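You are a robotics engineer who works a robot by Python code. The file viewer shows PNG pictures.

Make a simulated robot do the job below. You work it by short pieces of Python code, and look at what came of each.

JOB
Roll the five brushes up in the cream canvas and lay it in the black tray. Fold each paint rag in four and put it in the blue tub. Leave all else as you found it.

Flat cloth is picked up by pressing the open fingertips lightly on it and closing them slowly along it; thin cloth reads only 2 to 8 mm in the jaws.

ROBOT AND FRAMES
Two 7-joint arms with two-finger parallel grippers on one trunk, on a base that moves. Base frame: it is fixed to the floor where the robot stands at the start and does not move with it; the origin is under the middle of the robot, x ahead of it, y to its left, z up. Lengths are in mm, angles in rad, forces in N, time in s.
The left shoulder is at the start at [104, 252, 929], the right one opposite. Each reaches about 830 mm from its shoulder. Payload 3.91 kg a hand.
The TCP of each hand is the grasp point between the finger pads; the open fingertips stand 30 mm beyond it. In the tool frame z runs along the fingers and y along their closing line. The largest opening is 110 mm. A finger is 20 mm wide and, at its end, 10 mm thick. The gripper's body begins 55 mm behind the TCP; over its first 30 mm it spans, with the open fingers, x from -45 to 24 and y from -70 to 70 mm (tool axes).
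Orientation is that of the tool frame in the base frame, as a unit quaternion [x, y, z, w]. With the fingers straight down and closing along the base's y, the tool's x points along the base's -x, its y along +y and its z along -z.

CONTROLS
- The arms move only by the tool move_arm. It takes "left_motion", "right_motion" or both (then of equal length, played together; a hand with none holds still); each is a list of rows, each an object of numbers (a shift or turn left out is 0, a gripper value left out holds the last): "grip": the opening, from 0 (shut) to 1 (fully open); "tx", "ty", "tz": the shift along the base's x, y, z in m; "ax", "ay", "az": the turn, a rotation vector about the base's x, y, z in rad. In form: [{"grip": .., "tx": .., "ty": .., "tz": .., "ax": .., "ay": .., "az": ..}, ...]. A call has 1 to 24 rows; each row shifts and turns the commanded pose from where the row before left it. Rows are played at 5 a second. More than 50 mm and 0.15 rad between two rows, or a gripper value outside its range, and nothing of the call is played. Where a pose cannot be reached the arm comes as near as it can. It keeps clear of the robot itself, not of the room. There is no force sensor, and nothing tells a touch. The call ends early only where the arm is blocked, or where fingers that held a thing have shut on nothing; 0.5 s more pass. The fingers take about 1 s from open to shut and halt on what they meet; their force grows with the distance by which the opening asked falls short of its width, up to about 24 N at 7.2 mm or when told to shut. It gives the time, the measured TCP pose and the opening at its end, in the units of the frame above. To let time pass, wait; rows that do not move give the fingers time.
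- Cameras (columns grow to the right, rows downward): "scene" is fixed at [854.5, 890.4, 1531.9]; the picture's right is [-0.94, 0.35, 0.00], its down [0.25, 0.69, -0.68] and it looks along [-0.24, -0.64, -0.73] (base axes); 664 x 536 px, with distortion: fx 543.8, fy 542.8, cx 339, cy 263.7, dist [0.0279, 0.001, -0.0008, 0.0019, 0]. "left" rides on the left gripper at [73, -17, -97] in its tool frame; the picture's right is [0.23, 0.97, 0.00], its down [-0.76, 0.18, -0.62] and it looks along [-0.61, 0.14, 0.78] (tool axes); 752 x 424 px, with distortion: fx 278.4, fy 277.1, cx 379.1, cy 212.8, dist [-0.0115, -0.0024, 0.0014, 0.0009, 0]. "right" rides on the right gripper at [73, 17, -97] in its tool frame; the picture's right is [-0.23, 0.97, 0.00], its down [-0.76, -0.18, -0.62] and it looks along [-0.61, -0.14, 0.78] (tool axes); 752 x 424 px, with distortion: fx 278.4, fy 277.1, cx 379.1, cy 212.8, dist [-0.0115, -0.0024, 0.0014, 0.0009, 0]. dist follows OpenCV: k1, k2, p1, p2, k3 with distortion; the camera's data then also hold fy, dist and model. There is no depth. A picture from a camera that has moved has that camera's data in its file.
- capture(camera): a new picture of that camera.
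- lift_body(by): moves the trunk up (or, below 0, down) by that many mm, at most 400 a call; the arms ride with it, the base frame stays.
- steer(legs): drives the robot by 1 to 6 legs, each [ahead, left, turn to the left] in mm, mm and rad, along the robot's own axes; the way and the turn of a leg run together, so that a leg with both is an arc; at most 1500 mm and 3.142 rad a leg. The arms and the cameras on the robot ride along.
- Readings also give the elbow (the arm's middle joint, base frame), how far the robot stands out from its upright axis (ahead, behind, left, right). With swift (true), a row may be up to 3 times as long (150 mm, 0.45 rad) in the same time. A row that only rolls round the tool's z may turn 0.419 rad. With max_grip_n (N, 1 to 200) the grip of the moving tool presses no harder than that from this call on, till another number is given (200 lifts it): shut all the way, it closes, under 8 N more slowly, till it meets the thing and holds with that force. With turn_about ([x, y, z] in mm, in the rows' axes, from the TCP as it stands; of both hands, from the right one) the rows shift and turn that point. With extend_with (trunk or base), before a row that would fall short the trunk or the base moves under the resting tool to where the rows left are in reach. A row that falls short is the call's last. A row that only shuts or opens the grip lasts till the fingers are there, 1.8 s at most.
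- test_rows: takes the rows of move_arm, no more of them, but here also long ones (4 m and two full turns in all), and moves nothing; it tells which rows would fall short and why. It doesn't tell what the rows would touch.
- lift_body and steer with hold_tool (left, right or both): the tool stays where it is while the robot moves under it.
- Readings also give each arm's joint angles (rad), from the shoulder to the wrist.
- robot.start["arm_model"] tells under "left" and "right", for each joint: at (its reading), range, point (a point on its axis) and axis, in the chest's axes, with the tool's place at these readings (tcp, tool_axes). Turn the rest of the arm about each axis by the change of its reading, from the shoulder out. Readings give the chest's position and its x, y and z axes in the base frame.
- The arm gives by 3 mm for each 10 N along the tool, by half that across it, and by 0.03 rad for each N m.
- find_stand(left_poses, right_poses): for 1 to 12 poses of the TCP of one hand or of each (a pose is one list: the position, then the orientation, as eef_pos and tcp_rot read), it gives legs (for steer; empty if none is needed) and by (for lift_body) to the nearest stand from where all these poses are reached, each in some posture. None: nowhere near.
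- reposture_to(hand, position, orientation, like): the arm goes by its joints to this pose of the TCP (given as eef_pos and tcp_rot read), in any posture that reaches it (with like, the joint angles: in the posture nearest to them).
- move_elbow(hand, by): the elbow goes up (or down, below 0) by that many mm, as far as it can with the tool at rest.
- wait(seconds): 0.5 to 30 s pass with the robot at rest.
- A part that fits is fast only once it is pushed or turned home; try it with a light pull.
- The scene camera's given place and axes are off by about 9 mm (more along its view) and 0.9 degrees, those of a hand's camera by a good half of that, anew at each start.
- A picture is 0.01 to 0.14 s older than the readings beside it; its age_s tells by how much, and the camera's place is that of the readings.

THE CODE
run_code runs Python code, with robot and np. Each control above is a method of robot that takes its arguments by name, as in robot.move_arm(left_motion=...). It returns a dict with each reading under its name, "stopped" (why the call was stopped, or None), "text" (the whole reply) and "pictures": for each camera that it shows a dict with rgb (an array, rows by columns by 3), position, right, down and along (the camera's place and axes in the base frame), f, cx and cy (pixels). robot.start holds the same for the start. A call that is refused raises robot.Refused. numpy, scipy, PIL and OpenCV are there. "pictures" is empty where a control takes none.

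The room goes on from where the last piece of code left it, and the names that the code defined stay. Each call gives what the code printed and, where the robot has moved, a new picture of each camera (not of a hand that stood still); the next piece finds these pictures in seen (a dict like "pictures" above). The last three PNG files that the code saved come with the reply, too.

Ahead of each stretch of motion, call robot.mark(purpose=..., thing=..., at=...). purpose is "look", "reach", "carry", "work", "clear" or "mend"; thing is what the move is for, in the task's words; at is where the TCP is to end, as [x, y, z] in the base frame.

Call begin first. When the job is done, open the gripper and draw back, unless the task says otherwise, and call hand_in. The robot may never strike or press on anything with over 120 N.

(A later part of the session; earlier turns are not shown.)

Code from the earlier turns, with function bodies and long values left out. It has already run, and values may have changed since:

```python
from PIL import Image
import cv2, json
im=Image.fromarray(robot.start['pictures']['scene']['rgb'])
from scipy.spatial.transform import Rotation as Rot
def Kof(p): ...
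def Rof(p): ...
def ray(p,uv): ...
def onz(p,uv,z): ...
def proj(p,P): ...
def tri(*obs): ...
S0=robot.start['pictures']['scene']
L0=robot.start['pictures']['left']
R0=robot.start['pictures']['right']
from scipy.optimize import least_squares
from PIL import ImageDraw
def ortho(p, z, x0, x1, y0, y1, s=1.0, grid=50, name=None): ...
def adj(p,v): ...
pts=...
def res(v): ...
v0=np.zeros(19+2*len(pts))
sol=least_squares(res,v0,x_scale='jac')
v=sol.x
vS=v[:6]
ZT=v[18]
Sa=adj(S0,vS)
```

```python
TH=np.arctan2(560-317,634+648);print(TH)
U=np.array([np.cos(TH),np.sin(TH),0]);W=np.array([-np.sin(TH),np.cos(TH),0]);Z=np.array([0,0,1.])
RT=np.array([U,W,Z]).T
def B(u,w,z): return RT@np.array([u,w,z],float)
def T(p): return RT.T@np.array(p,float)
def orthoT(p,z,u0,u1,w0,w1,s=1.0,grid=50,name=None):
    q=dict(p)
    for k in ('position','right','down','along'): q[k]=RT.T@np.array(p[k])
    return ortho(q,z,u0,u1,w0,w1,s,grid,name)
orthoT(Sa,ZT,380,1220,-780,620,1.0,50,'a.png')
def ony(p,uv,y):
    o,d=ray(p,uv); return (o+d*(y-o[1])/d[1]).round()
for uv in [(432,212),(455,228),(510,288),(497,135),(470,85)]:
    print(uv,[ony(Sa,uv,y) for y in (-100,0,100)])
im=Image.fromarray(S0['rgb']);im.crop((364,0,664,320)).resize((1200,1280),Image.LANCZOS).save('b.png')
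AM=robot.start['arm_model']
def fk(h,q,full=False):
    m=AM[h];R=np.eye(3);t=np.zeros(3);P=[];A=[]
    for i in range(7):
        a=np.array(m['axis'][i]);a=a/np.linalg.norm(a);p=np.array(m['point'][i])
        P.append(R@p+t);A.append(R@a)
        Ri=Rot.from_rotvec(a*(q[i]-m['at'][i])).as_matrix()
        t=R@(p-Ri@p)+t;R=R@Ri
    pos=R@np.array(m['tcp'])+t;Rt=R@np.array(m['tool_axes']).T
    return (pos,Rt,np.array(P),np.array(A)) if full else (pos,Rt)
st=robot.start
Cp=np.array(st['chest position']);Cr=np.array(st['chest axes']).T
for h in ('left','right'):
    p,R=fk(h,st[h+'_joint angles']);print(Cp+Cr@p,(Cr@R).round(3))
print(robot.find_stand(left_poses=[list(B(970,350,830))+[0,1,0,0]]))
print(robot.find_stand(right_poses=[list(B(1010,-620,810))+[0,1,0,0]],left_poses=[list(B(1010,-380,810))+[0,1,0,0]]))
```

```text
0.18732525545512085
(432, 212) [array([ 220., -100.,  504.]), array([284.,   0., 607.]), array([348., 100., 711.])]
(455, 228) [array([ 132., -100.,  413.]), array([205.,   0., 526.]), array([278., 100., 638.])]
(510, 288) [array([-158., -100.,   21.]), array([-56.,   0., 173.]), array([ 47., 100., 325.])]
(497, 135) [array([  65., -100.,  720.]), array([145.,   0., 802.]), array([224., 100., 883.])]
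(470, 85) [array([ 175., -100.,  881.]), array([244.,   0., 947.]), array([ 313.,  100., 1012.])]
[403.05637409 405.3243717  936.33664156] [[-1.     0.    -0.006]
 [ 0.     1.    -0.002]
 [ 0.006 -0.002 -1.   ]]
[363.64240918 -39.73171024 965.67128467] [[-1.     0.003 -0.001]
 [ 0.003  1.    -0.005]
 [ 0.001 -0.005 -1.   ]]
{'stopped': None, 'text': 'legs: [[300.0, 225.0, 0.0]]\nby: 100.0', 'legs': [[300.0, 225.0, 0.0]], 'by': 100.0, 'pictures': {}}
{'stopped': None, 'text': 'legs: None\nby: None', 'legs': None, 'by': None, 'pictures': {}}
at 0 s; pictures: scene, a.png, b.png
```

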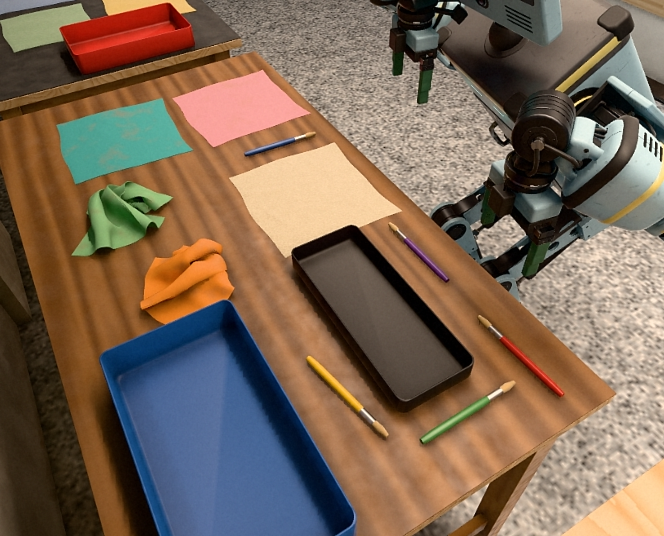

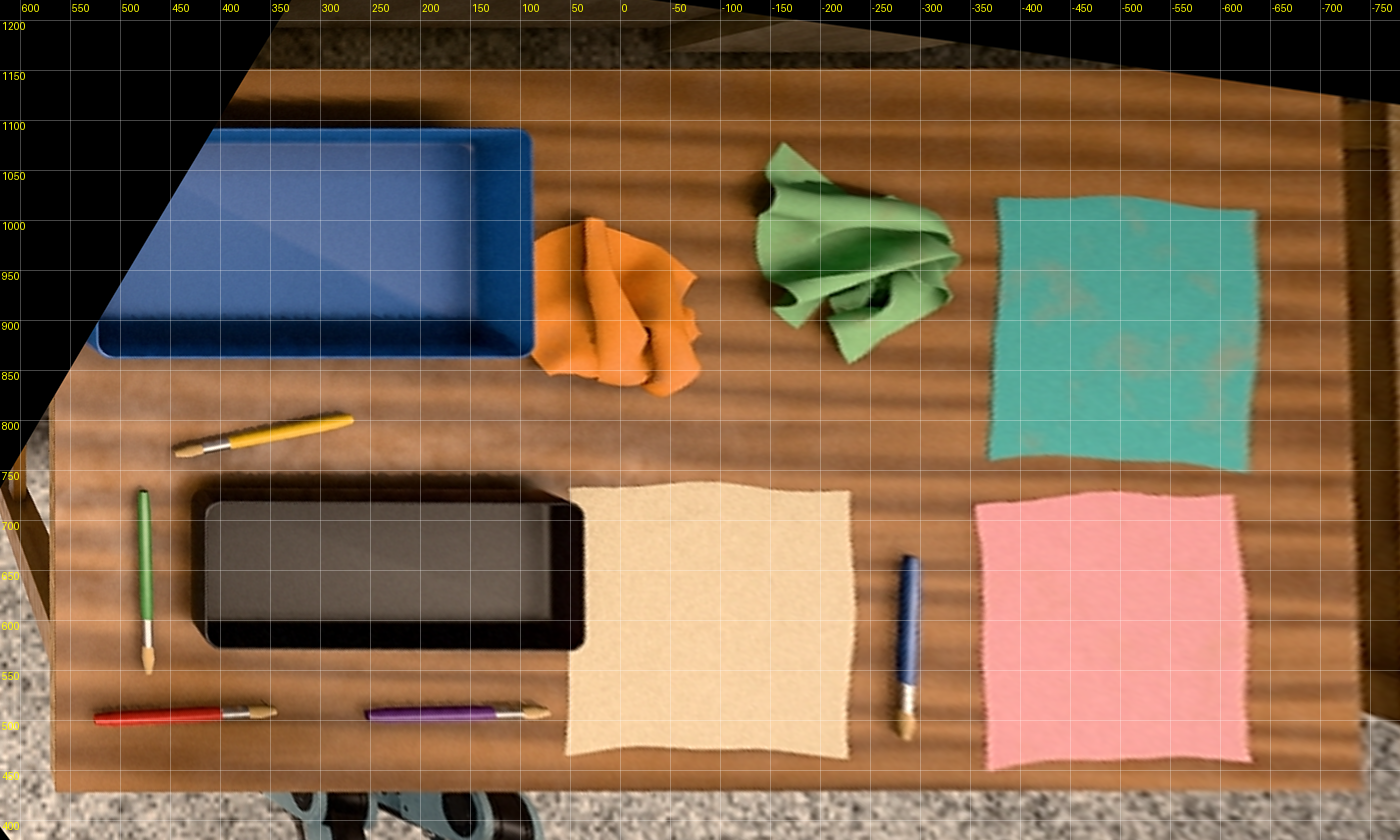

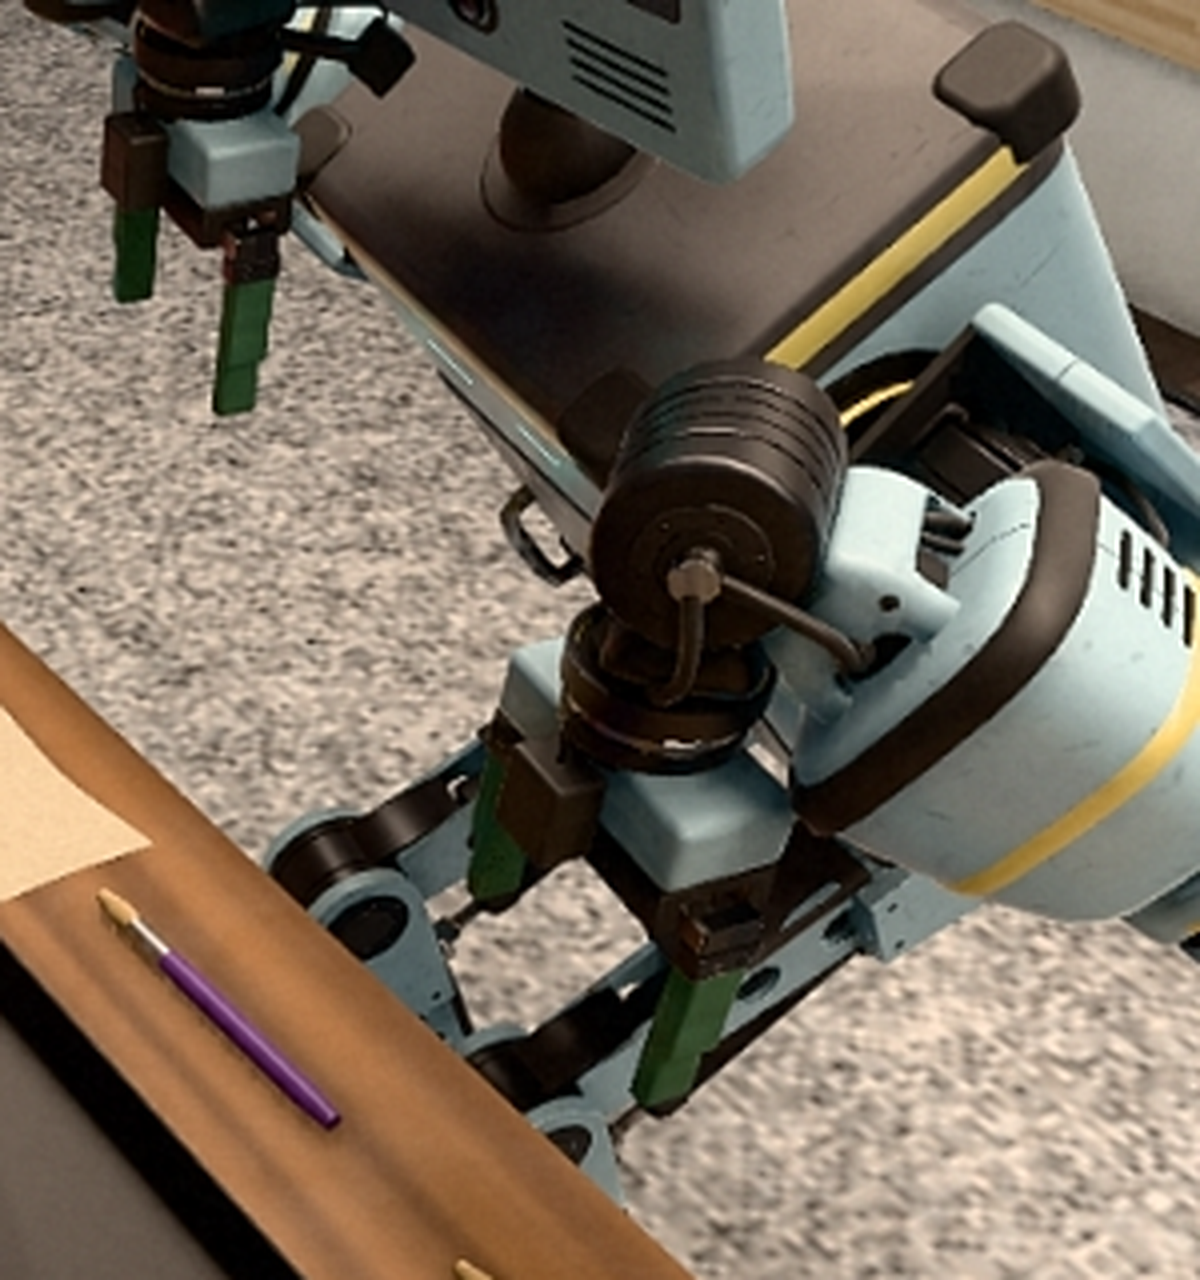

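```python
R00=np.array([[-1,0,0],[0,1,0],[0,0,-1.]])
def oriT(yaw=0,pitch=0,roll=0):
    # table frame; yaw about z; then pitch about w (+: body leans to +u, away from the robot); roll about u (+: body leans to -w, right)
    return Rot.from_rotvec([np.radians(roll),0,0]).as_matrix()@Rot.from_rotvec([0,np.radians(pitch),0]).as_matrix()@Rot.from_rotvec([0,0,np.radians(yaw)]).as_matrix()@R00
AMn={h:dict(a=np.array(AM[h]['axis'])/np.linalg.norm(AM[h]['axis'],axis=1)[:,None],p=np.array(AM[h]['point']),at=np.array(AM[h]['at']),rg=np.array(AM[h]['range'])) for h in AM}
def rodr(a,t):
    K=np.array([[0,-a[2],a[1]],[a[2],0,-a[0]],[-a[1],a[0],0]]);return np.eye(3)+np.sin(t)*K+(1-np.cos(t))*K@K
def fk(h,q,full=False):
    m=AMn[h];R=np.eye(3);t=np.zeros(3);P=[];A=[]
    for i in range(7):
        a=m['a'][i];p=m['p'][i];P.append(R@p+t);A.append(R@a)
        Ri=rodr(a,q[i]-m['at'][i]);t=R@(p-Ri@p)+t;R=R@Ri
    pos=R@np.array(AM[h]['tcp'])+t;Rt=R@np.array(AM[h]['tool_axes']).T
    return (pos,Rt,np.array(P),np.array(A)) if full else (pos,Rt)
def ik(h,pc,Rc,q0,it=60):
    q=np.array(q0,float);rg=AMn[h]['rg'];lo=rg[:,0]+.01;hi=rg[:,1]-.01
    for k in range(it):
        p,R,P,A=fk(h,q,True)
        e=np.r_[(pc-p)/200,Rot.from_matrix(Rc@R.T).as_rotvec()]
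        if np.linalg.norm(e)<1e-3: break
        J=np.vstack([np.cross(A,p-P).T/200,A.T]);act=np.ones(7)
        for _ in range(3):
            Ja=J*act;dq=Ja.T@np.linalg.solve(Ja@Ja.T+2e-3*np.eye(6),e)
            bad=((q<=lo+1e-6)&(dq<0))|((q>=hi-1e-6)&(dq>0))
            if not bad.any(): break
            act[bad]=0
        dq*=min(1,.4/np.abs(dq).max());q=np.clip(q+dq,lo,hi)
    return q,np.linalg.norm(e),P
def ikT(h,pT,RTt,stand,q0,Cp_=None,Cr_=None):
    # stand: (u,w,heading relative to the table)
    Cp_=Cp if Cp_ is None else Cp_;Cr_=Cr if Cr_ is None else Cr_
    Rh=Rot.from_rotvec([0,0,stand[2]]).as_matrix();o=np.array([stand[0],stand[1],0])
    pr=Rh.T@(np.array(pT,float)-o);q,e,P=ik(h,Cr_.T@(pr-Cp_),Cr_.T@Rh.T@RTt,q0)
    return q,e,(o+(Rh@(Cp_[:,None]+Cr_@P.T)).T)
qR0=st['right_joint angles'];qL0=st['left_joint angles']
np.set_printoptions(suppress=True,linewidth=160,precision=3)
for rel in (450,500,550):
  for wv in (-70,60):
    print('rel',rel,'w',wv)
    for sgn in (1,-1):
        q=qR0
        for pit in np.arange(0,61,10)*sgn:
            R=oriT(90,pit);tip=np.array([rel,wv,785.]);p=tip-30*R[:,2]
            q,e,P=ikT('right',p,R,(0,0,0),q)
            if abs(pit) in(0,30,40,50,60): print(pit,q.round(2),round(e,3),P[3].round(),P[5].round())
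```

```text
rel 450 w -70
0 [ 2.08  0.37 -1.13  2.04 -1.58  2.   -2.99] 0.175 [ 418. -362.  890.] [ 451.  -80. 1012.]
30 [ 2.03  0.34 -1.11  1.73 -1.21  2.   -2.99] 0.245 [ 421. -339.  869.] [526. -73. 984.]
40 [ 2.01  0.34 -1.12  1.63 -1.09  2.   -2.99] 0.281 [ 420. -337.  860.] [553. -79. 965.]
50 [ 1.98  0.33 -1.13  1.54 -0.97  2.   -2.99] 0.311 [ 418. -335.  850.] [577. -87. 940.]
60 [ 1.94  0.33 -1.15  1.46 -0.84  2.   -2.99] 0.336 [ 416. -334.  839.] [597. -94. 910.]
0 [ 2.08  0.37 -1.13  2.04 -1.58  2.   -2.99] 0.175 [ 418. -362.  890.] [ 451.  -80. 1012.]
-30 [ 2.62  0.44 -1.72  2.36 -1.83  1.52 -2.78] 0.0 [ 400. -367. 1035.] [340. -70. 976.]
-40 [ 2.64  0.39 -1.78  2.45 -2.02  1.59 -2.62] 0.0 [ 404. -350. 1041.] [308. -70. 954.]
-50 [ 2.66  0.29 -1.88  2.5  -2.18  1.69 -2.47] 0.02 [ 409. -321. 1048.] [284. -66. 927.]
-60 [ 2.73  0.13 -2.02  2.5  -2.28  1.77 -2.27] 0.07 [ 409. -268. 1066.] [268. -54. 895.]
rel 450 w 60
0 [ 2.41  0.16 -1.52  1.7  -1.38  1.61 -2.99] 0.214 [ 435. -246.  878.] [ 469.   31. 1008.]
30 [ 2.03 -0.01 -1.1   1.43 -1.35  2.   -2.99] 0.213 [ 431. -222.  867.] [530.  47. 983.]
40 [ 2.01 -0.01 -1.1   1.34 -1.23  2.   -2.99] 0.25 [ 430. -221.  859.] [557.  40. 964.]
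50 [ 1.98 -0.01 -1.09  1.25 -1.11  2.   -2.99] 0.281 [ 427. -220.  849.] [580.  32. 939.]
60 [ 1.95 -0.02 -1.1   1.17 -0.98  2.   -2.99] 0.307 [ 424. -220.  838.] [600.  24. 909.]
0 [ 2.41  0.16 -1.52  1.7  -1.38  1.61 -2.99] 0.214 [ 435. -246.  878.] [ 469.   31. 1008.]
-30 [ 2.57  0.03 -1.66  2.01 -1.8   1.58 -2.72] 0.0 [ 423. -233. 1028.] [340.  60. 975.]
-40 [ 2.61 -0.02 -1.72  2.09 -1.94  1.62 -2.58] 0.0 [ 418. -216. 1039.] [308.  60. 953.]
-50 [ 2.65 -0.09 -1.8   2.15 -2.07  1.69 -2.45] 0.0 [ 412. -193. 1046.] [281.  60. 926.]
-60 [ 2.67 -0.18 -1.89  2.18 -2.19  1.79 -2.32] 0.0 [ 405. -166. 1048.] [259.  60. 895.]
rel 500 w -70
0 [ 2.36  0.6  -1.5   1.9  -1.42  1.66 -2.99] 0.509 [ 400. -399.  876.] [ 505. -134.  994.]
30 [ 2.06  0.32 -1.11  1.61 -1.26  2.   -2.99] 0.384 [ 425. -332.  876.] [556. -76. 988.]
40 [ 2.03  0.32 -1.11  1.51 -1.14  2.   -2.99] 0.419 [ 424. -330.  868.] [583. -86. 969.]
50 [ 2.    0.31 -1.12  1.41 -1.01  2.   -2.99] 0.45 [ 422. -328.  859.] [607. -97. 945.]
60 [ 1.97  0.31 -1.13  1.33 -0.88  2.   -2.99] 0.474 [ 420. -327.  848.] [ 626. -107.  916.]
0 [ 2.36  0.6  -1.5   1.9  -1.42  1.66 -2.99] 0.509 [ 400. -399.  876.] [ 505. -134.  994.]
-30 [ 2.96  0.34 -2.09  2.21 -1.72  1.1  -2.85] 0.0 [ 362. -339. 1124.] [390. -70. 976.]
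-40 [ 2.96  0.3  -2.12  2.31 -1.96  1.18 -2.62] 0.001 [ 364. -326. 1125.] [358. -70. 954.]
-50 [ 2.95  0.23 -2.16  2.39 -2.18  1.3  -2.41] 0.001 [ 370. -303. 1126.] [331. -70. 926.]
-60 [ 2.92  0.13 -2.22  2.44 -2.36  1.47 -2.23] 0.001 [ 380. -272. 1118.] [309. -70. 895.]
rel 500 w 60
0 [ 2.42  0.26 -1.58  1.58 -1.37  1.57 -2.99] 0.533 [ 435. -289.  895.] [ 534.  -17. 1001.]
30 [ 2.05 -0.01 -1.08  1.33 -1.4   2.   -2.99] 0.356 [ 433. -221.  874.] [558.  38. 987.]
40 [ 2.03 -0.02 -1.07  1.23 -1.28  2.   -2.99] 0.393 [ 431. -220.  866.] [584.  28. 969.]
50 [ 2.   -0.02 -1.06  1.14 -1.16  2.   -2.99] 0.424 [ 429. -219.  857.] [608.  17. 944.]
60 [ 1.97 -0.02 -1.07  1.05 -1.03  2.   -2.99] 0.45 [ 427. -218.  848.] [627.   7. 915.]
0 [ 2.42  0.26 -1.58  1.58 -1.37  1.57 -2.99] 0.533 [ 435. -289.  895.] [ 534.  -17. 1001.]
-30 [ 2.71  0.03 -1.82  1.88 -1.73  1.36 -2.84] 0.0 [ 409. -234. 1066.] [390.  60. 976.]
-40 [ 2.75 -0.01 -1.88  1.98 -1.89  1.38 -2.66] 0.0 [ 402. -219. 1077.] [358.  60. 954.]
-50 [ 2.78 -0.08 -1.94  2.04 -2.04  1.45 -2.49] 0.0 [ 396. -198. 1083.] [331.  60. 926.]
-60 [ 2.8  -0.16 -2.01  2.09 -2.18  1.55 -2.34] 0.0 [ 390. -171. 1083.] [309.  60. 895.]
rel 550 w -70
0 [ 2.44  0.65 -1.62  1.79 -1.43  1.59 -2.99] 0.761 [ 391. -423.  905.] [ 542. -168.  994.]
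30 [ 2.08  0.29 -1.1   1.48 -1.32  2.   -2.99] 0.523 [ 428. -323.  882.] [584. -80. 992.]
40 [ 2.05  0.29 -1.09  1.38 -1.2   2.   -2.99] 0.559 [ 427. -321.  874.] [610. -94. 974.]
50 [ 2.02  0.28 -1.1   1.28 -1.07  2.   -2.99] 0.589 [ 426. -319.  865.] [ 633. -107.  950.]
60 [ 2.    0.28 -1.11  1.19 -0.92  2.   -2.99] 0.613 [ 424. -317.  856.] [ 652. -120.  921.]
0 [ 2.44  0.65 -1.62  1.79 -1.43  1.59 -2.99] 0.761 [ 391. -423.  905.] [ 542. -168.  994.]
-30 [ 2.95  0.31 -2.16  2.05 -1.69  1.02 -2.99] 0.001 [ 366. -331. 1122.] [440. -70. 975.]
-40 [ 2.96  0.29 -2.19  2.16 -1.95  1.07 -2.74] 0.0 [ 366. -324. 1124.] [408. -70. 953.]
-50 [ 2.95  0.24 -2.24  2.25 -2.2   1.17 -2.51] 0.001 [ 370. -307. 1124.] [381. -70. 926.]
-60 [ 2.92  0.17 -2.29  2.31 -2.4   1.34 -2.32] 0.001 [ 380. -285. 1115.] [359. -70. 895.]
rel 550 w 60
0 [ 2.03  0.23 -1.06  1.44 -1.76  1.95 -2.99] 0.823 [ 430. -325.  942.] [588. -63. 980.]
30 [ 2.07 -0.03 -1.05  1.23 -1.47  2.   -2.99] 0.502 [ 433. -217.  879.] [583.  28. 992.]
40 [ 2.04 -0.03 -1.03  1.13 -1.35  2.   -2.99] 0.539 [ 432. -216.  872.] [609.  15. 973.]
50 [ 2.02 -0.03 -1.01  1.04 -1.23  2.   -2.99] 0.571 [ 430. -216.  864.] [632.   2. 950.]
60 [ 1.99 -0.04 -1.02  0.95 -1.09  2.   -2.99] 0.597 [ 428. -215.  856.] [651. -11. 921.]
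0 [ 2.03  0.23 -1.06  1.44 -1.76  1.95 -2.99] 0.823 [ 430. -325.  942.] [588. -63. 980.]
-30 [ 2.95 -0.08 -2.12  1.73 -1.48  0.99 -2.97] 0.0 [ 369. -200. 1126.] [440.  60. 975.]
-40 [ 2.95 -0.1  -2.12  1.84 -1.74  1.04 -2.72] 0.0 [ 367. -192. 1127.] [408.  60. 953.]
-50 [ 2.96 -0.15 -2.15  1.92 -1.95  1.13 -2.5 ] 0.0 [ 365. -176. 1124.] [381.  60. 926.]
-60 [ 2.96 -0.23 -2.19  1.97 -2.12  1.25 -2.31] 0.001 [ 360. -152. 1119.] [359.  60. 895.]
at 0 s; pictures: none, as the robot has not moved
```

```python
def scan(h,rel,wv,yaw,kind,q0):
    out=[]
    for sgn in (-1,1):
        q=q0;best=None
        for a in np.arange(0,71,5)*sgn:
            R=oriT(yaw,a,0) if kind=='p' else oriT(yaw,0,a)
            p=np.array([rel,wv,785.])-30*R[:,2]
            q,e,P=ikT(h,p,R,(0,0,0),q,)
            if e<.003: best=(int(a),q.round(2),P[3].round())
            else: break
        out.append(best)
    return out
qn=np.array([2.5,.4,-1.4,1.7,-1.2,1.5,-.5])
for rel in (400,450,500,550):
  for wv in (-200,-70,60):
    o=scan('right',rel,wv,-90,'p',qn);print('pitch',rel,wv,o[0],o[1])
for rel in (450,550):
  for wv in (-300,-150,0):
    o=scan('right',rel,wv,0,'r',qn);print('roll',rel,wv,o[0],o[1])
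```

```text
pitch 400 -200 (-10, array([ 2.53,  0.95, -1.57,  2.46, -1.47,  1.58, -0.06]), array([ 315., -505.,  988.])) (70, array([ 2.49,  0.53, -2.13,  1.5 , -0.42,  2.  , -0.7 ]), array([ 401., -397.,  980.]))
pitch 400 -70 (-30, array([ 2.67,  0.38, -1.7 ,  2.49, -1.77,  1.55,  0.54]), array([ 400., -348., 1052.])) (70, array([ 2.19,  0.29, -1.67,  1.34, -0.5 ,  2.  , -0.33]), array([ 431., -320.,  903.]))
pitch 400 60 (-70, array([ 2.73, -0.39, -1.93,  2.25, -2.14,  1.97,  1.08]), array([ 374.,  -99., 1053.])) (70, array([ 2.18, -0.09, -1.67,  0.96, -0.47,  2.  , -0.31]), array([ 432., -192.,  898.]))
pitch 450 -200 (-25, array([ 2.52,  0.95, -1.61,  2.49, -1.79,  1.54, -0.03]), array([ 315., -506.,  982.])) (65, array([ 2.62,  0.32, -2.44,  1.28, -0.32,  2.  , -0.99]), array([ 414., -339., 1021.]))
pitch 450 -70 (-45, array([ 2.64,  0.35, -1.82,  2.49, -2.11,  1.65,  0.59]), array([ 407., -339., 1041.])) (65, array([ 2.45,  0.13, -2.12,  1.1 , -0.31,  2.  , -0.7 ]), array([ 435., -270.,  976.]))
pitch 450 60 (-70, array([ 2.8 , -0.33, -2.02,  2.19, -2.2 ,  1.79,  1.02]), array([ 373., -119., 1076.])) (55, array([ 2.3 , -0.15, -1.74,  0.81, -0.6 ,  2.  , -0.47]), array([ 429., -173.,  937.]))
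pitch 500 -200 (-40, array([ 2.46,  0.95, -1.68,  2.5 , -2.16,  1.5 ,  0.01]), array([ 318., -506.,  969.])) (55, array([ 2.61,  0.27, -2.41,  1.09, -0.41,  2.  , -1.06]), array([ 418., -322., 1020.]))
pitch 500 -70 (-70, array([ 2.55,  0.24, -2.08,  2.46, -2.68,  1.9 ,  0.71]), array([ 424., -307., 1008.])) (55, array([ 2.54, -0.01, -2.35,  0.89, -0.25,  2.  , -0.91]), array([ 430., -228., 1001.]))
pitch 500 60 (-70, array([ 2.73, -0.23, -2.06,  2.1 , -2.33,  1.73,  0.88]), array([ 395., -152., 1061.])) (45, array([ 2.44, -0.3 , -2.13,  0.53, -0.4 ,  2.  , -0.75]), array([ 413., -129.,  968.]))
pitch 550 -200 (-60, array([ 2.34,  0.94, -1.79,  2.49, -2.73,  1.49,  0.11]), array([ 324., -504.,  939.])) (45, array([ 2.57,  0.23, -2.32,  0.89, -0.55,  2.  , -1.11]), array([ 424., -307., 1009.]))
pitch 550 -70 (-70, array([ 2.5 ,  0.34, -2.04,  2.33, -2.75,  1.75,  0.55]), array([ 421., -338.,  993.])) (40, array([ 2.44,  0.05, -1.92,  0.78, -0.74,  2.  , -0.82]), array([ 435., -240.,  977.]))
pitch 550 60 (-70, array([ 2.67, -0.14, -2.08,  1.99, -2.43,  1.64,  0.75]), array([ 409., -179., 1045.])) (30, array([ 2.36, -0.31, -1.64,  0.41, -1.07,  2.  , -0.76]), array([ 411., -121.,  957.]))
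roll 450 -300 (-70, array([ 2.78,  0.24, -2.39,  2.04, -1.41,  2.  , -1.64]), array([ 400., -311., 1073.])) (70, array([ 0.87,  1.32, -0.19,  1.84, -0.62,  1.3 , -2.97]), array([ 149., -573.,  848.]))
roll 450 -150 (-70, array([ 2.76, -0.19, -2.31,  1.7 , -1.12,  2.  , -1.67]), array([ 397., -166., 1067.])) (70, array([ 1.65,  1.25, -1.09,  2.11, -0.7 ,  0.82, -2.79]), array([ 218., -560.,  867.]))
roll 450 0 (-50, array([ 2.69, -0.36, -2.04,  1.31, -1.09,  2.  , -1.71]), array([ 385., -110., 1041.])) (70, array([ 1.68,  0.83, -1.12,  2.16, -1.32,  0.66, -2.17]), array([ 316., -479.,  806.]))
roll 550 -300 (-70, array([ 2.7 ,  0.19, -2.4 ,  1.65, -1.58,  2.  , -1.97]), array([ 413., -297., 1048.])) (70, array([ 1.59,  1.13, -0.83,  1.46, -0.65,  1.4 , -2.99]), array([ 244., -543.,  844.]))
roll 550 -150 (-70, array([ 2.68, -0.25, -2.44,  1.3 , -1.28,  2.  , -2.02]), array([ 404., -151., 1036.])) (70, array([ 1.7 ,  0.98, -1.01,  1.72, -0.78,  1.03, -2.77]), array([ 287., -515.,  833.]))
roll 550 0 (-45, array([ 2.58, -0.39, -2.1 ,  0.89, -1.27,  2.  , -2.07]), array([ 393., -102., 1007.])) (70, array([ 1.71,  0.65, -1.03,  1.77, -1.15,  0.86, -2.42]), array([ 351., -434.,  797.]))
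at 0 s; pictures: none, as the robot has not moved
```

```python
from scipy.spatial.transform import Slerp
LOG=[];ST=dict(robot.start);CMD={};VIEWS=[]
def pose(h,r=None):
    r=r or ST
    return T(r[h+'_eef_pos']),RT.T@Rot.from_quat(r[h+'_tcp_rot']).as_matrix()
def sync(hs=('left','right')):
    for h in hs:
        p,R=pose(h);CMD[h]=[p,R,CMD[h][2] if h in CMD else 110.]
def upd(r,show=True):
    for k,v in r.items():
        if k!='pictures': ST[k]=v
    LOG.append({k:v for k,v in r.items() if k!='pictures'})
    if r.get('stopped'): print('STOPPED:',r['stopped'],'\n',r['text'])
def standT():
    x,y,a=ST['robot x, y, heading'];p=T([x,y,0]);return p[0],p[1],a-TH
def status(hs=('left','right')):
    for h in hs:
        p,R=pose(h);c=CMD[h]
        print(h,'at',p.round(1),'err',(p-c[0]).round(1),'rot err',Rot.from_matrix(R@c[1].T).as_rotvec().round(3),'w',ST[h+'_gripper_width'],'q',np.round(ST[h+'_joint angles'],2),'elb',T(ST[h+'_elbow']).round())
    print('t',ST['time_s'],'stand',np.round(standT(),3),'chest',T(ST['chest position']).round(1))
def mark(purpose,thing,at): robot.mark(purpose=purpose,thing=thing,at=[float(x) for x in B(*at)])
def drive(u,w,a=0.,**kw):
    u0,w0,a0=standT();da=a-a0;d=np.array([u-u0,w-w0]);m=a0+da/2
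    l=np.array([[np.cos(m),np.sin(m)],[-np.sin(m),np.cos(m)]])@d/np.sinc(da/2/np.pi)
    r=robot.steer(legs=[[float(l[0]),float(l[1]),float(da)]],**kw);upd(r);sync();return r
def plan(h,wps,v=45.,om=.13,rad=40.,start=None):
    # wps: (pos, R or None, opening or None[, speed of the leg]); returns dense samples with a row count coordinate
    s=start or CMD[h];P=[np.array(s[0],float)];Rs=[s[1]];G=[s[2]];V=[]
    for w in wps:
        P.append(P[-1] if w[0] is None else np.array(w[0],float));Rs.append(Rs[-1] if len(w)<2 or w[1] is None else w[1]);G.append(G[-1] if len(w)<3 or w[2] is None else w[2]);V.append(w[3] if len(w)>3 else v)
    n=len(wps);K=60;t=np.linspace(0,n,n*K+1);P=np.array(P)
    lin=lambda tt:np.stack([np.interp(tt,np.arange(n+1),P[:,j]) for j in range(3)],-1)
    X=lin(t);L=np.linalg.norm(np.diff(P,axis=0),axis=1)
    for i in range(1,n):
        if min(L[i-1],L[i])<1e-3: continue
        a=min(rad/L[i-1],.5);b=min(rad/L[i],.5);m=(t>=i-a)&(t<=i+b)
        f=np.where(t[m]<i,.5*(t[m]-(i-a))/a,.5+.5*(t[m]-i)/b)[:,None]
        X[m]=(1-f)**2*lin(i-a)+2*f*(1-f)*P[i]+f*f*lin(i+b)
    Q=Slerp(np.arange(n+1),Rot.from_matrix(np.array(Rs)))(t);Gd=np.interp(t,np.arange(n+1),G)
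    vv=np.repeat(V,K);ds=np.maximum.reduce([np.linalg.norm(np.diff(X,axis=0),axis=1)/vv,(Q[1:]*Q[:-1].inv()).magnitude()/om,np.abs(np.diff(Gd))/22])+1e-7
    return dict(X=X,Q=Q,G=Gd,S=np.r_[0,np.cumsum(ds)])
def sample(pl,N=None,e0=1.5,e1=2.):
    S=pl['S'];N=N or int(np.ceil(S[-1]+(e0+e1)/2-1e-6))
    tt=np.linspace(0,N,N*20+1);vel=np.minimum.reduce([np.ones_like(tt),(tt+1e-3)/max(e0,1e-3),(N-tt+1e-3)/max(e1,1e-3)])
    c=np.r_[0,np.cumsum((vel[1:]+vel[:-1])/2)];s=(c/c[-1]*S[-1])[20::20];s=np.clip(s,0,S[-1])
    Q=Slerp(S,pl['Q'])(s).as_matrix()
    return [[np.array([np.interp(x,S,pl['X'][:,j]) for j in range(3)]),Q[i],float(np.interp(x,S,pl['G']))] for i,x in enumerate(s)]
def torows(seq,c):
    rows=[]
    for p,R,g in seq:
        d=RT@(p-c[0])/1000;a=RT@Rot.from_matrix(R@c[1].T).as_rotvec()
        rows.append(dict(grip=float(np.clip(g/110,0,1)),tx=d[0],ty=d[1],tz=d[2],ax=a[0],ay=a[1],az=a[2]));rows[-1]={k:float(x) for k,x in rows[-1].items()};c=[p,R,g]
    return rows
def seqs(left=None,right=None,e0=1.5,e1=2.,**kw):
    pls={h:plan(h,w,**kw) for h,w in (('left',left),('right',right)) if w}
    N=max(len(sample(p,None,e0,e1)) for p in pls.values())
    return {h:sample(p,N,e0,e1) for h,p in pls.items()}
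def test(sq):
    n=len(next(iter(sq.values())));idx=list(range(n)) if n<=24 else list(np.linspace(0,n-1,24).round().astype(int))
    r=robot.test_rows(**{h+'_motion':torows([s[i] for i in idx],CMD[h]) for h,s in sq.items()});return r['text']
LAST={}
def play(sq,**kw):
    n=len(next(iter(sq.values())));k=int(np.ceil(n/24));m=int(np.ceil(n/k))
    for i in range(0,n,m):
        r=robot.move_arm(**{h+'_motion':torows(s[i:i+m],CMD[h]) for h,s in sq.items()},**kw);upd(r)
        for h,s in sq.items(): CMD[h]=list(s[i:i+m][-1])
        for c,p in r['pictures'].items():
            p=dict(p)
            if c!='scene': p['tool']=pose(c)
            p['cam']=c;LAST[c]=p;VIEWS.append(p)
        if r['stopped']:
            sync(list(sq));raise RuntimeError('stopped')
    return r
def go(left=None,right=None,mg=None,**kw):
    return play(seqs(left,right,**kw),**({'max_grip_n':mg} if mg else {}))
def snap(c):
    r=robot.capture(camera=c);p=dict(r['pictures'][c]);p['cam']=c
    if c!='scene': p['tool']=pose(c)
    LAST[c]=p;VIEWS.append(p);return p
sync()
for c in ('scene','left','right'):
    p=dict(robot.start['pictures'][c]);p['cam']=c
    if c!='scene': p['tool']=pose(c)
    VIEWS.append(p)
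print(standT())
mark('reach','the brushes',(573,-287,900))
r=drive(90,-50,0);print(r['text']);status()
for c in ('scene','left','right'): snap(c)
```

```text
(np.float64(1.0878072023266177), np.float64(-2.8524858440606393), np.float64(-0.18632525545512085))
time_s: 1.4
left_eef_pos: [416.7, 442.2, 936.6]
left_tcp_rot: [-0.092, 0.996, -0.002, -0.002]
left_gripper_width: 110.0
left_joint angles: [2.925, 1.363, -1.662, 2.025, 1.969, -2.005, 0.747]
left_elbow: [170.0, 564.9, 987.0]
right_eef_pos: [459.6, -2.9, 964.9]
right_tcp_rot: [-0.09, 0.996, -0.004, 0.0]
right_gripper_width: 110.0
right_joint angles: [2.707, 0.339, -1.281, 1.967, -1.0, 1.785, -1.386]
right_elbow: [542.0, -288.0, 1075.9]
trunk travel left (down, up): [-189.0, 325.0]
robot x, y, heading: [91.5, -28.3, 0.185]
stands out: [460.0, 320.0, 640.0, 400.0]
chest position: [182.1, -14.1, 941.7]
chest axes: [[0.7571, 0.1409, -0.6379], [-0.1829, 0.9831, 0.0002], [0.6272, 0.1165, 0.7701]]
left at [491.8 356.9 936.6] err [0. 0. 0.] rot err [0. 0. 0.] w 110.0 q [ 2.92  1.36 -1.66  2.02  1.97 -2.    0.75] elb [272. 523. 987.]
right at [451.  -88.4 964.9] err [0. 0. 0.] rot err [0. 0. 0.] w 110.0 q [ 2.71  0.34 -1.28  1.97 -1.    1.78 -1.39] elb [ 479. -384. 1076.]
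t 1.4 stand [ 84.629 -44.845  -0.002] chest [176.3 -47.8 941.7]
at 1 s; pictures: scene, right, left
```

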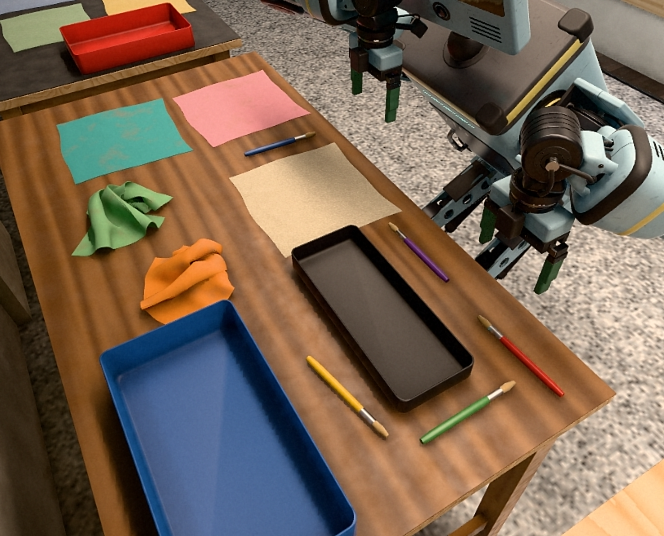

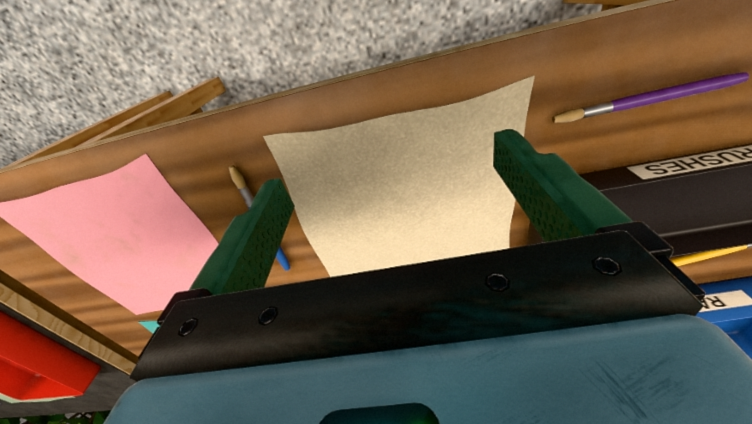

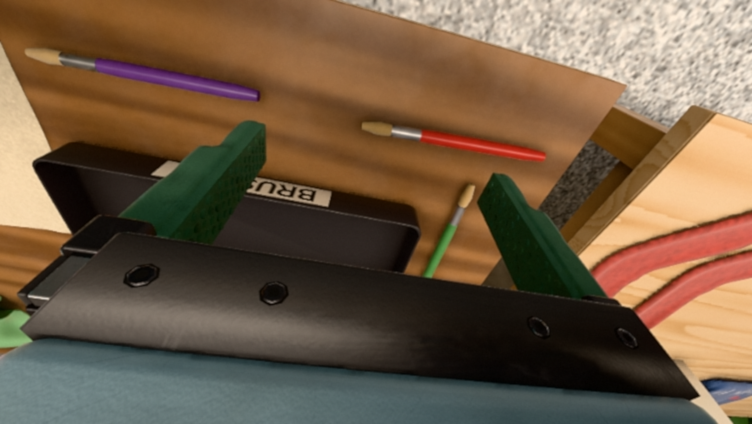

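```python
sq=seqs(left=[((507,168,858),oriT(90),40)],right=[((582,-287,858),oriT(0),40)])
print(test(sq))
mark('reach','blue and purple brushes',(582,-287,858))
r=play(sq);status();print(r['pictures'].keys())
```

```text
every row is in reach
left at [506.9 168.  858.2] err [-0.1  0.   0.2] rot err [0.006 0.002 0.002] w 41.6 q [ 2.66  0.94 -1.6   2.22  1.93 -1.66  2.87] elb [ 398.  454. 1012.]
right at [ 582.1 -286.1  859. ] err [0.1 0.9 1. ] rot err [-0.002  0.004 -0.001] w 41.6 q [ 2.41  0.88 -1.39  1.95 -1.36  1.82 -2.04] elb [ 422. -537.  969.]
t 4.6 stand [ 85.003 -45.018  -0.   ] chest [176.3 -47.9 941.5]
dict_keys([])
at 5 s; pictures: scene, right, left
```

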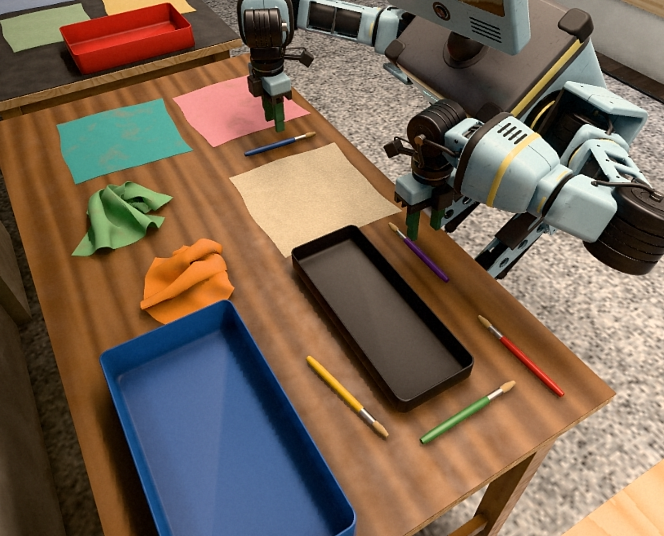

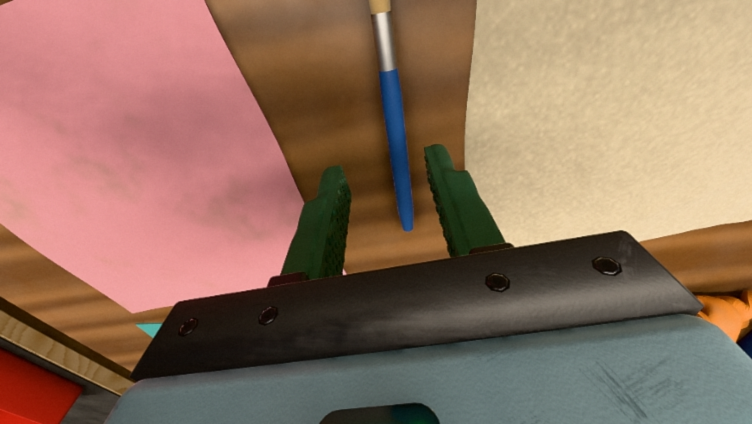

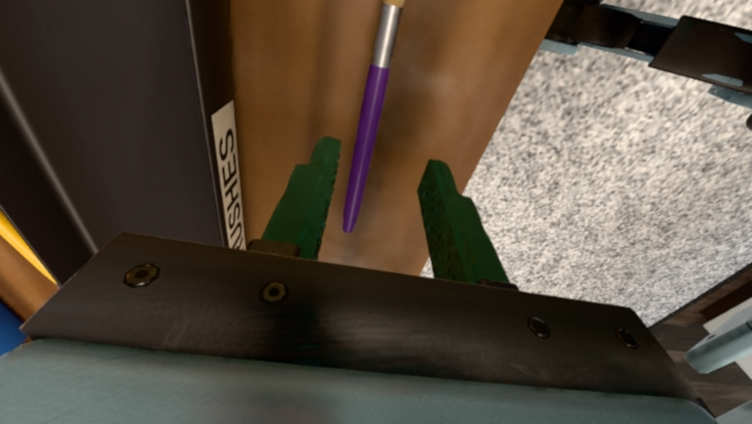

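```python
for c in ('scene','left','right'): snap(c)
for i,p in enumerate(VIEWS): print(i,p['cam'],T(p['position']).round(1))
def zoom(p,box,s,name=None,step=10,pts=None):
    x0,y0,x1,y1=box;im=Image.fromarray(p['rgb']).crop(box).resize((int((x1-x0)*s),int((y1-y0)*s)),Image.BICUBIC);d=ImageDraw.Draw(im,'RGBA')
    if step:
        for x in range(int(np.ceil(x0/step))*step,x1,step):
            X=(x-x0+.5)*s;d.line([(X,0),(X,im.height)],fill=(255,255,255,45));d.text((X+1,0),str(x),fill=(255,255,0,255))
        for y in range(int(np.ceil(y0/step))*step,y1,step):
            Y=(y-y0+.5)*s;d.line([(0,Y),(im.width,Y)],fill=(255,255,255,45));d.text((0,Y),str(y),fill=(255,255,0,255))
    if pts is not None:
        for x,y in pts:
            X=(x-x0+.5)*s;Y=(y-y0+.5)*s;d.ellipse([X-3,Y-3,X+3,Y+3],outline=(255,0,255,255))
    if name: im.save(name)
    return im
def tips(p,g):
    pt,R=p['tool'];o=[]
    for sy in (-1,1):
        for x in (-10,10):
            for dy in (0,10): o.append(RT@(pt+R@np.array([x,sy*(g/2+dy),30])))
    return proj(p,o)
zoom(LAST['right'],(290,0,490,250),5,'a.png',pts=tips(LAST['right'],41.6))
zoom(LAST['left'],(290,0,490,250),5,'b.png',pts=tips(LAST['left'],41.6))
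```

```text
0 scene [1005.4  715.7 1531.9]
1 left [ 396.4  320.5 1034. ]
2 right [ 282.1  -75.6 1062.7]
3 scene [1005.4  715.7 1531.9]
4 left [ 418.7  340.2 1033.8]
5 right [ 378.6  -70.3 1062.6]
6 scene [1005.4  715.7 1531.9]
7 left [523.6  94.1 954.7]
8 right [ 509.6 -268.9  956.8]
at 5 s; pictures: a.png, b.png
```

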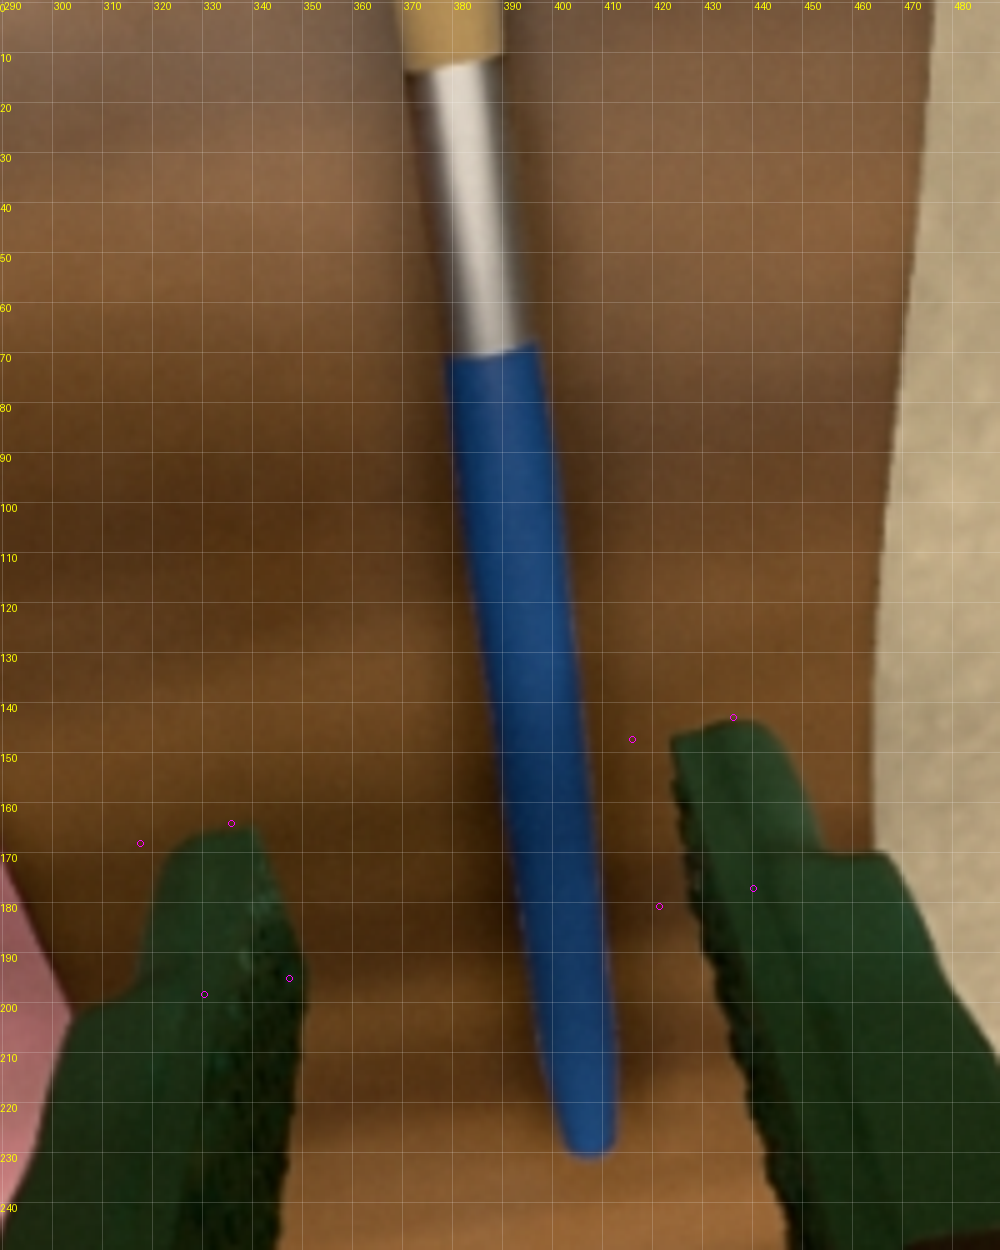

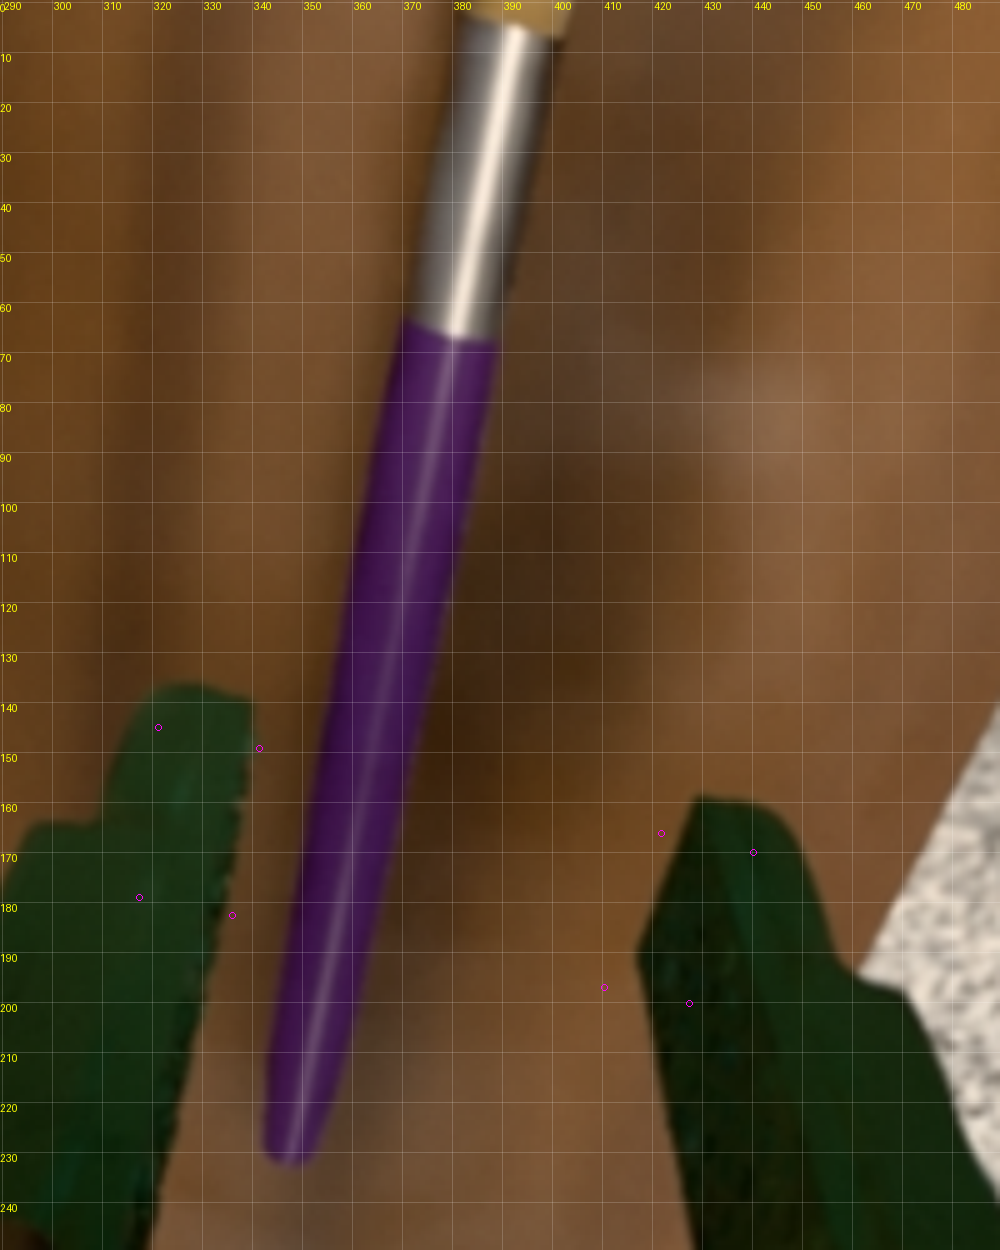

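```python
def montage(items,name,r=12,s=8,cols=7):
    n=len(items);w=(2*r+1)*s;im=Image.new('RGB',(cols*(w+4),int(np.ceil(n/cols))*(w+4)))
    for i,(vi,lab,uv) in enumerate(items):
        M=np.array([[1/s,0,uv[0]-(w-1)/2/s],[0,1/s,uv[1]-(w-1)/2/s]])
        c=Image.fromarray(cv2.warpAffine(VIEWS[vi]['rgb'],M,(w,w),flags=cv2.INTER_CUBIC|cv2.WARP_INVERSE_MAP));d=ImageDraw.Draw(c)
        m=w/2;d.line([(m-3,m),(m+3,m)],fill=(0,255,255));d.line([(m,m-3),(m,m+3)],fill=(0,255,255));d.text((2,2),f'{vi} {lab} {uv}',fill=(255,255,0))
        im.paste(c,((i%cols)*(w+4),(i//cols)*(w+4)))
    im.save(name)
OBS=[(0,'tc',(615.5,394.5)),(1,'tc',(668,63.5)),(4,'tc',(626,87)),
(0,'cNL',(402,211)),(1,'cNL',(68,83.5)),(2,'cNL',(563.5,133.5)),(5,'cNL',(534,75)),
(0,'cNR',(334,142.5)),(2,'cNR',(335.5,213)),(5,'cNR',(263,135)),
(0,'pNR',(263,70)),(2,'pNR',(125.5,289.5)),(0,'pNL',(309,114)),(5,'pNL',(146,153)),
(0,'pFL',(214,147)),(8,'pFL',(346,274)),(0,'pFR',(172.5,98)),(5,'pFR',(136,315)),(8,'pFR',(133,313)),
(0,'blF',(294.5,140)),(8,'blF',(387.5,69.5)),(2,'blF',(332,267)),(0,'blE',(244.5,154)),(5,'blE',(288,268)),(8,'blE',(407.5,229.5)),
(0,'puF',(405,239.5)),(1,'puF',(170,138.5)),(2,'puF',(641,145)),(4,'puF',(96,65)),(5,'puF',(613,105)),(7,'puF',(379.3,65.5)),
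(0,'puE',(447.5,280)),(1,'puE',(306,140)),(4,'puE',(258,95)),(5,'puE',(748,77)),(7,'puE',(347.5,230.5)),
(0,'reF',(501,337.5)),(1,'reF',(460,149)),(4,'reF',(421,135)),(0,'reE',(562.5,394.5)),(1,'reE',(590,148.5)),(4,'reE',(545,156))]
montage(OBS,'a.png')
FT=[(1,'a',(265,125)),(1,'b',(495,174)),(1,'c',(477,201)),(1,'d',(265,158)),(2,'a',(277,179)),(2,'b',(494,132)),(2,'c',(493,163)),(2,'d',(294,204))]
montage(FT,'b.png',cols=4)
```

```text
at 5 s; pictures: a.png, b.png
```

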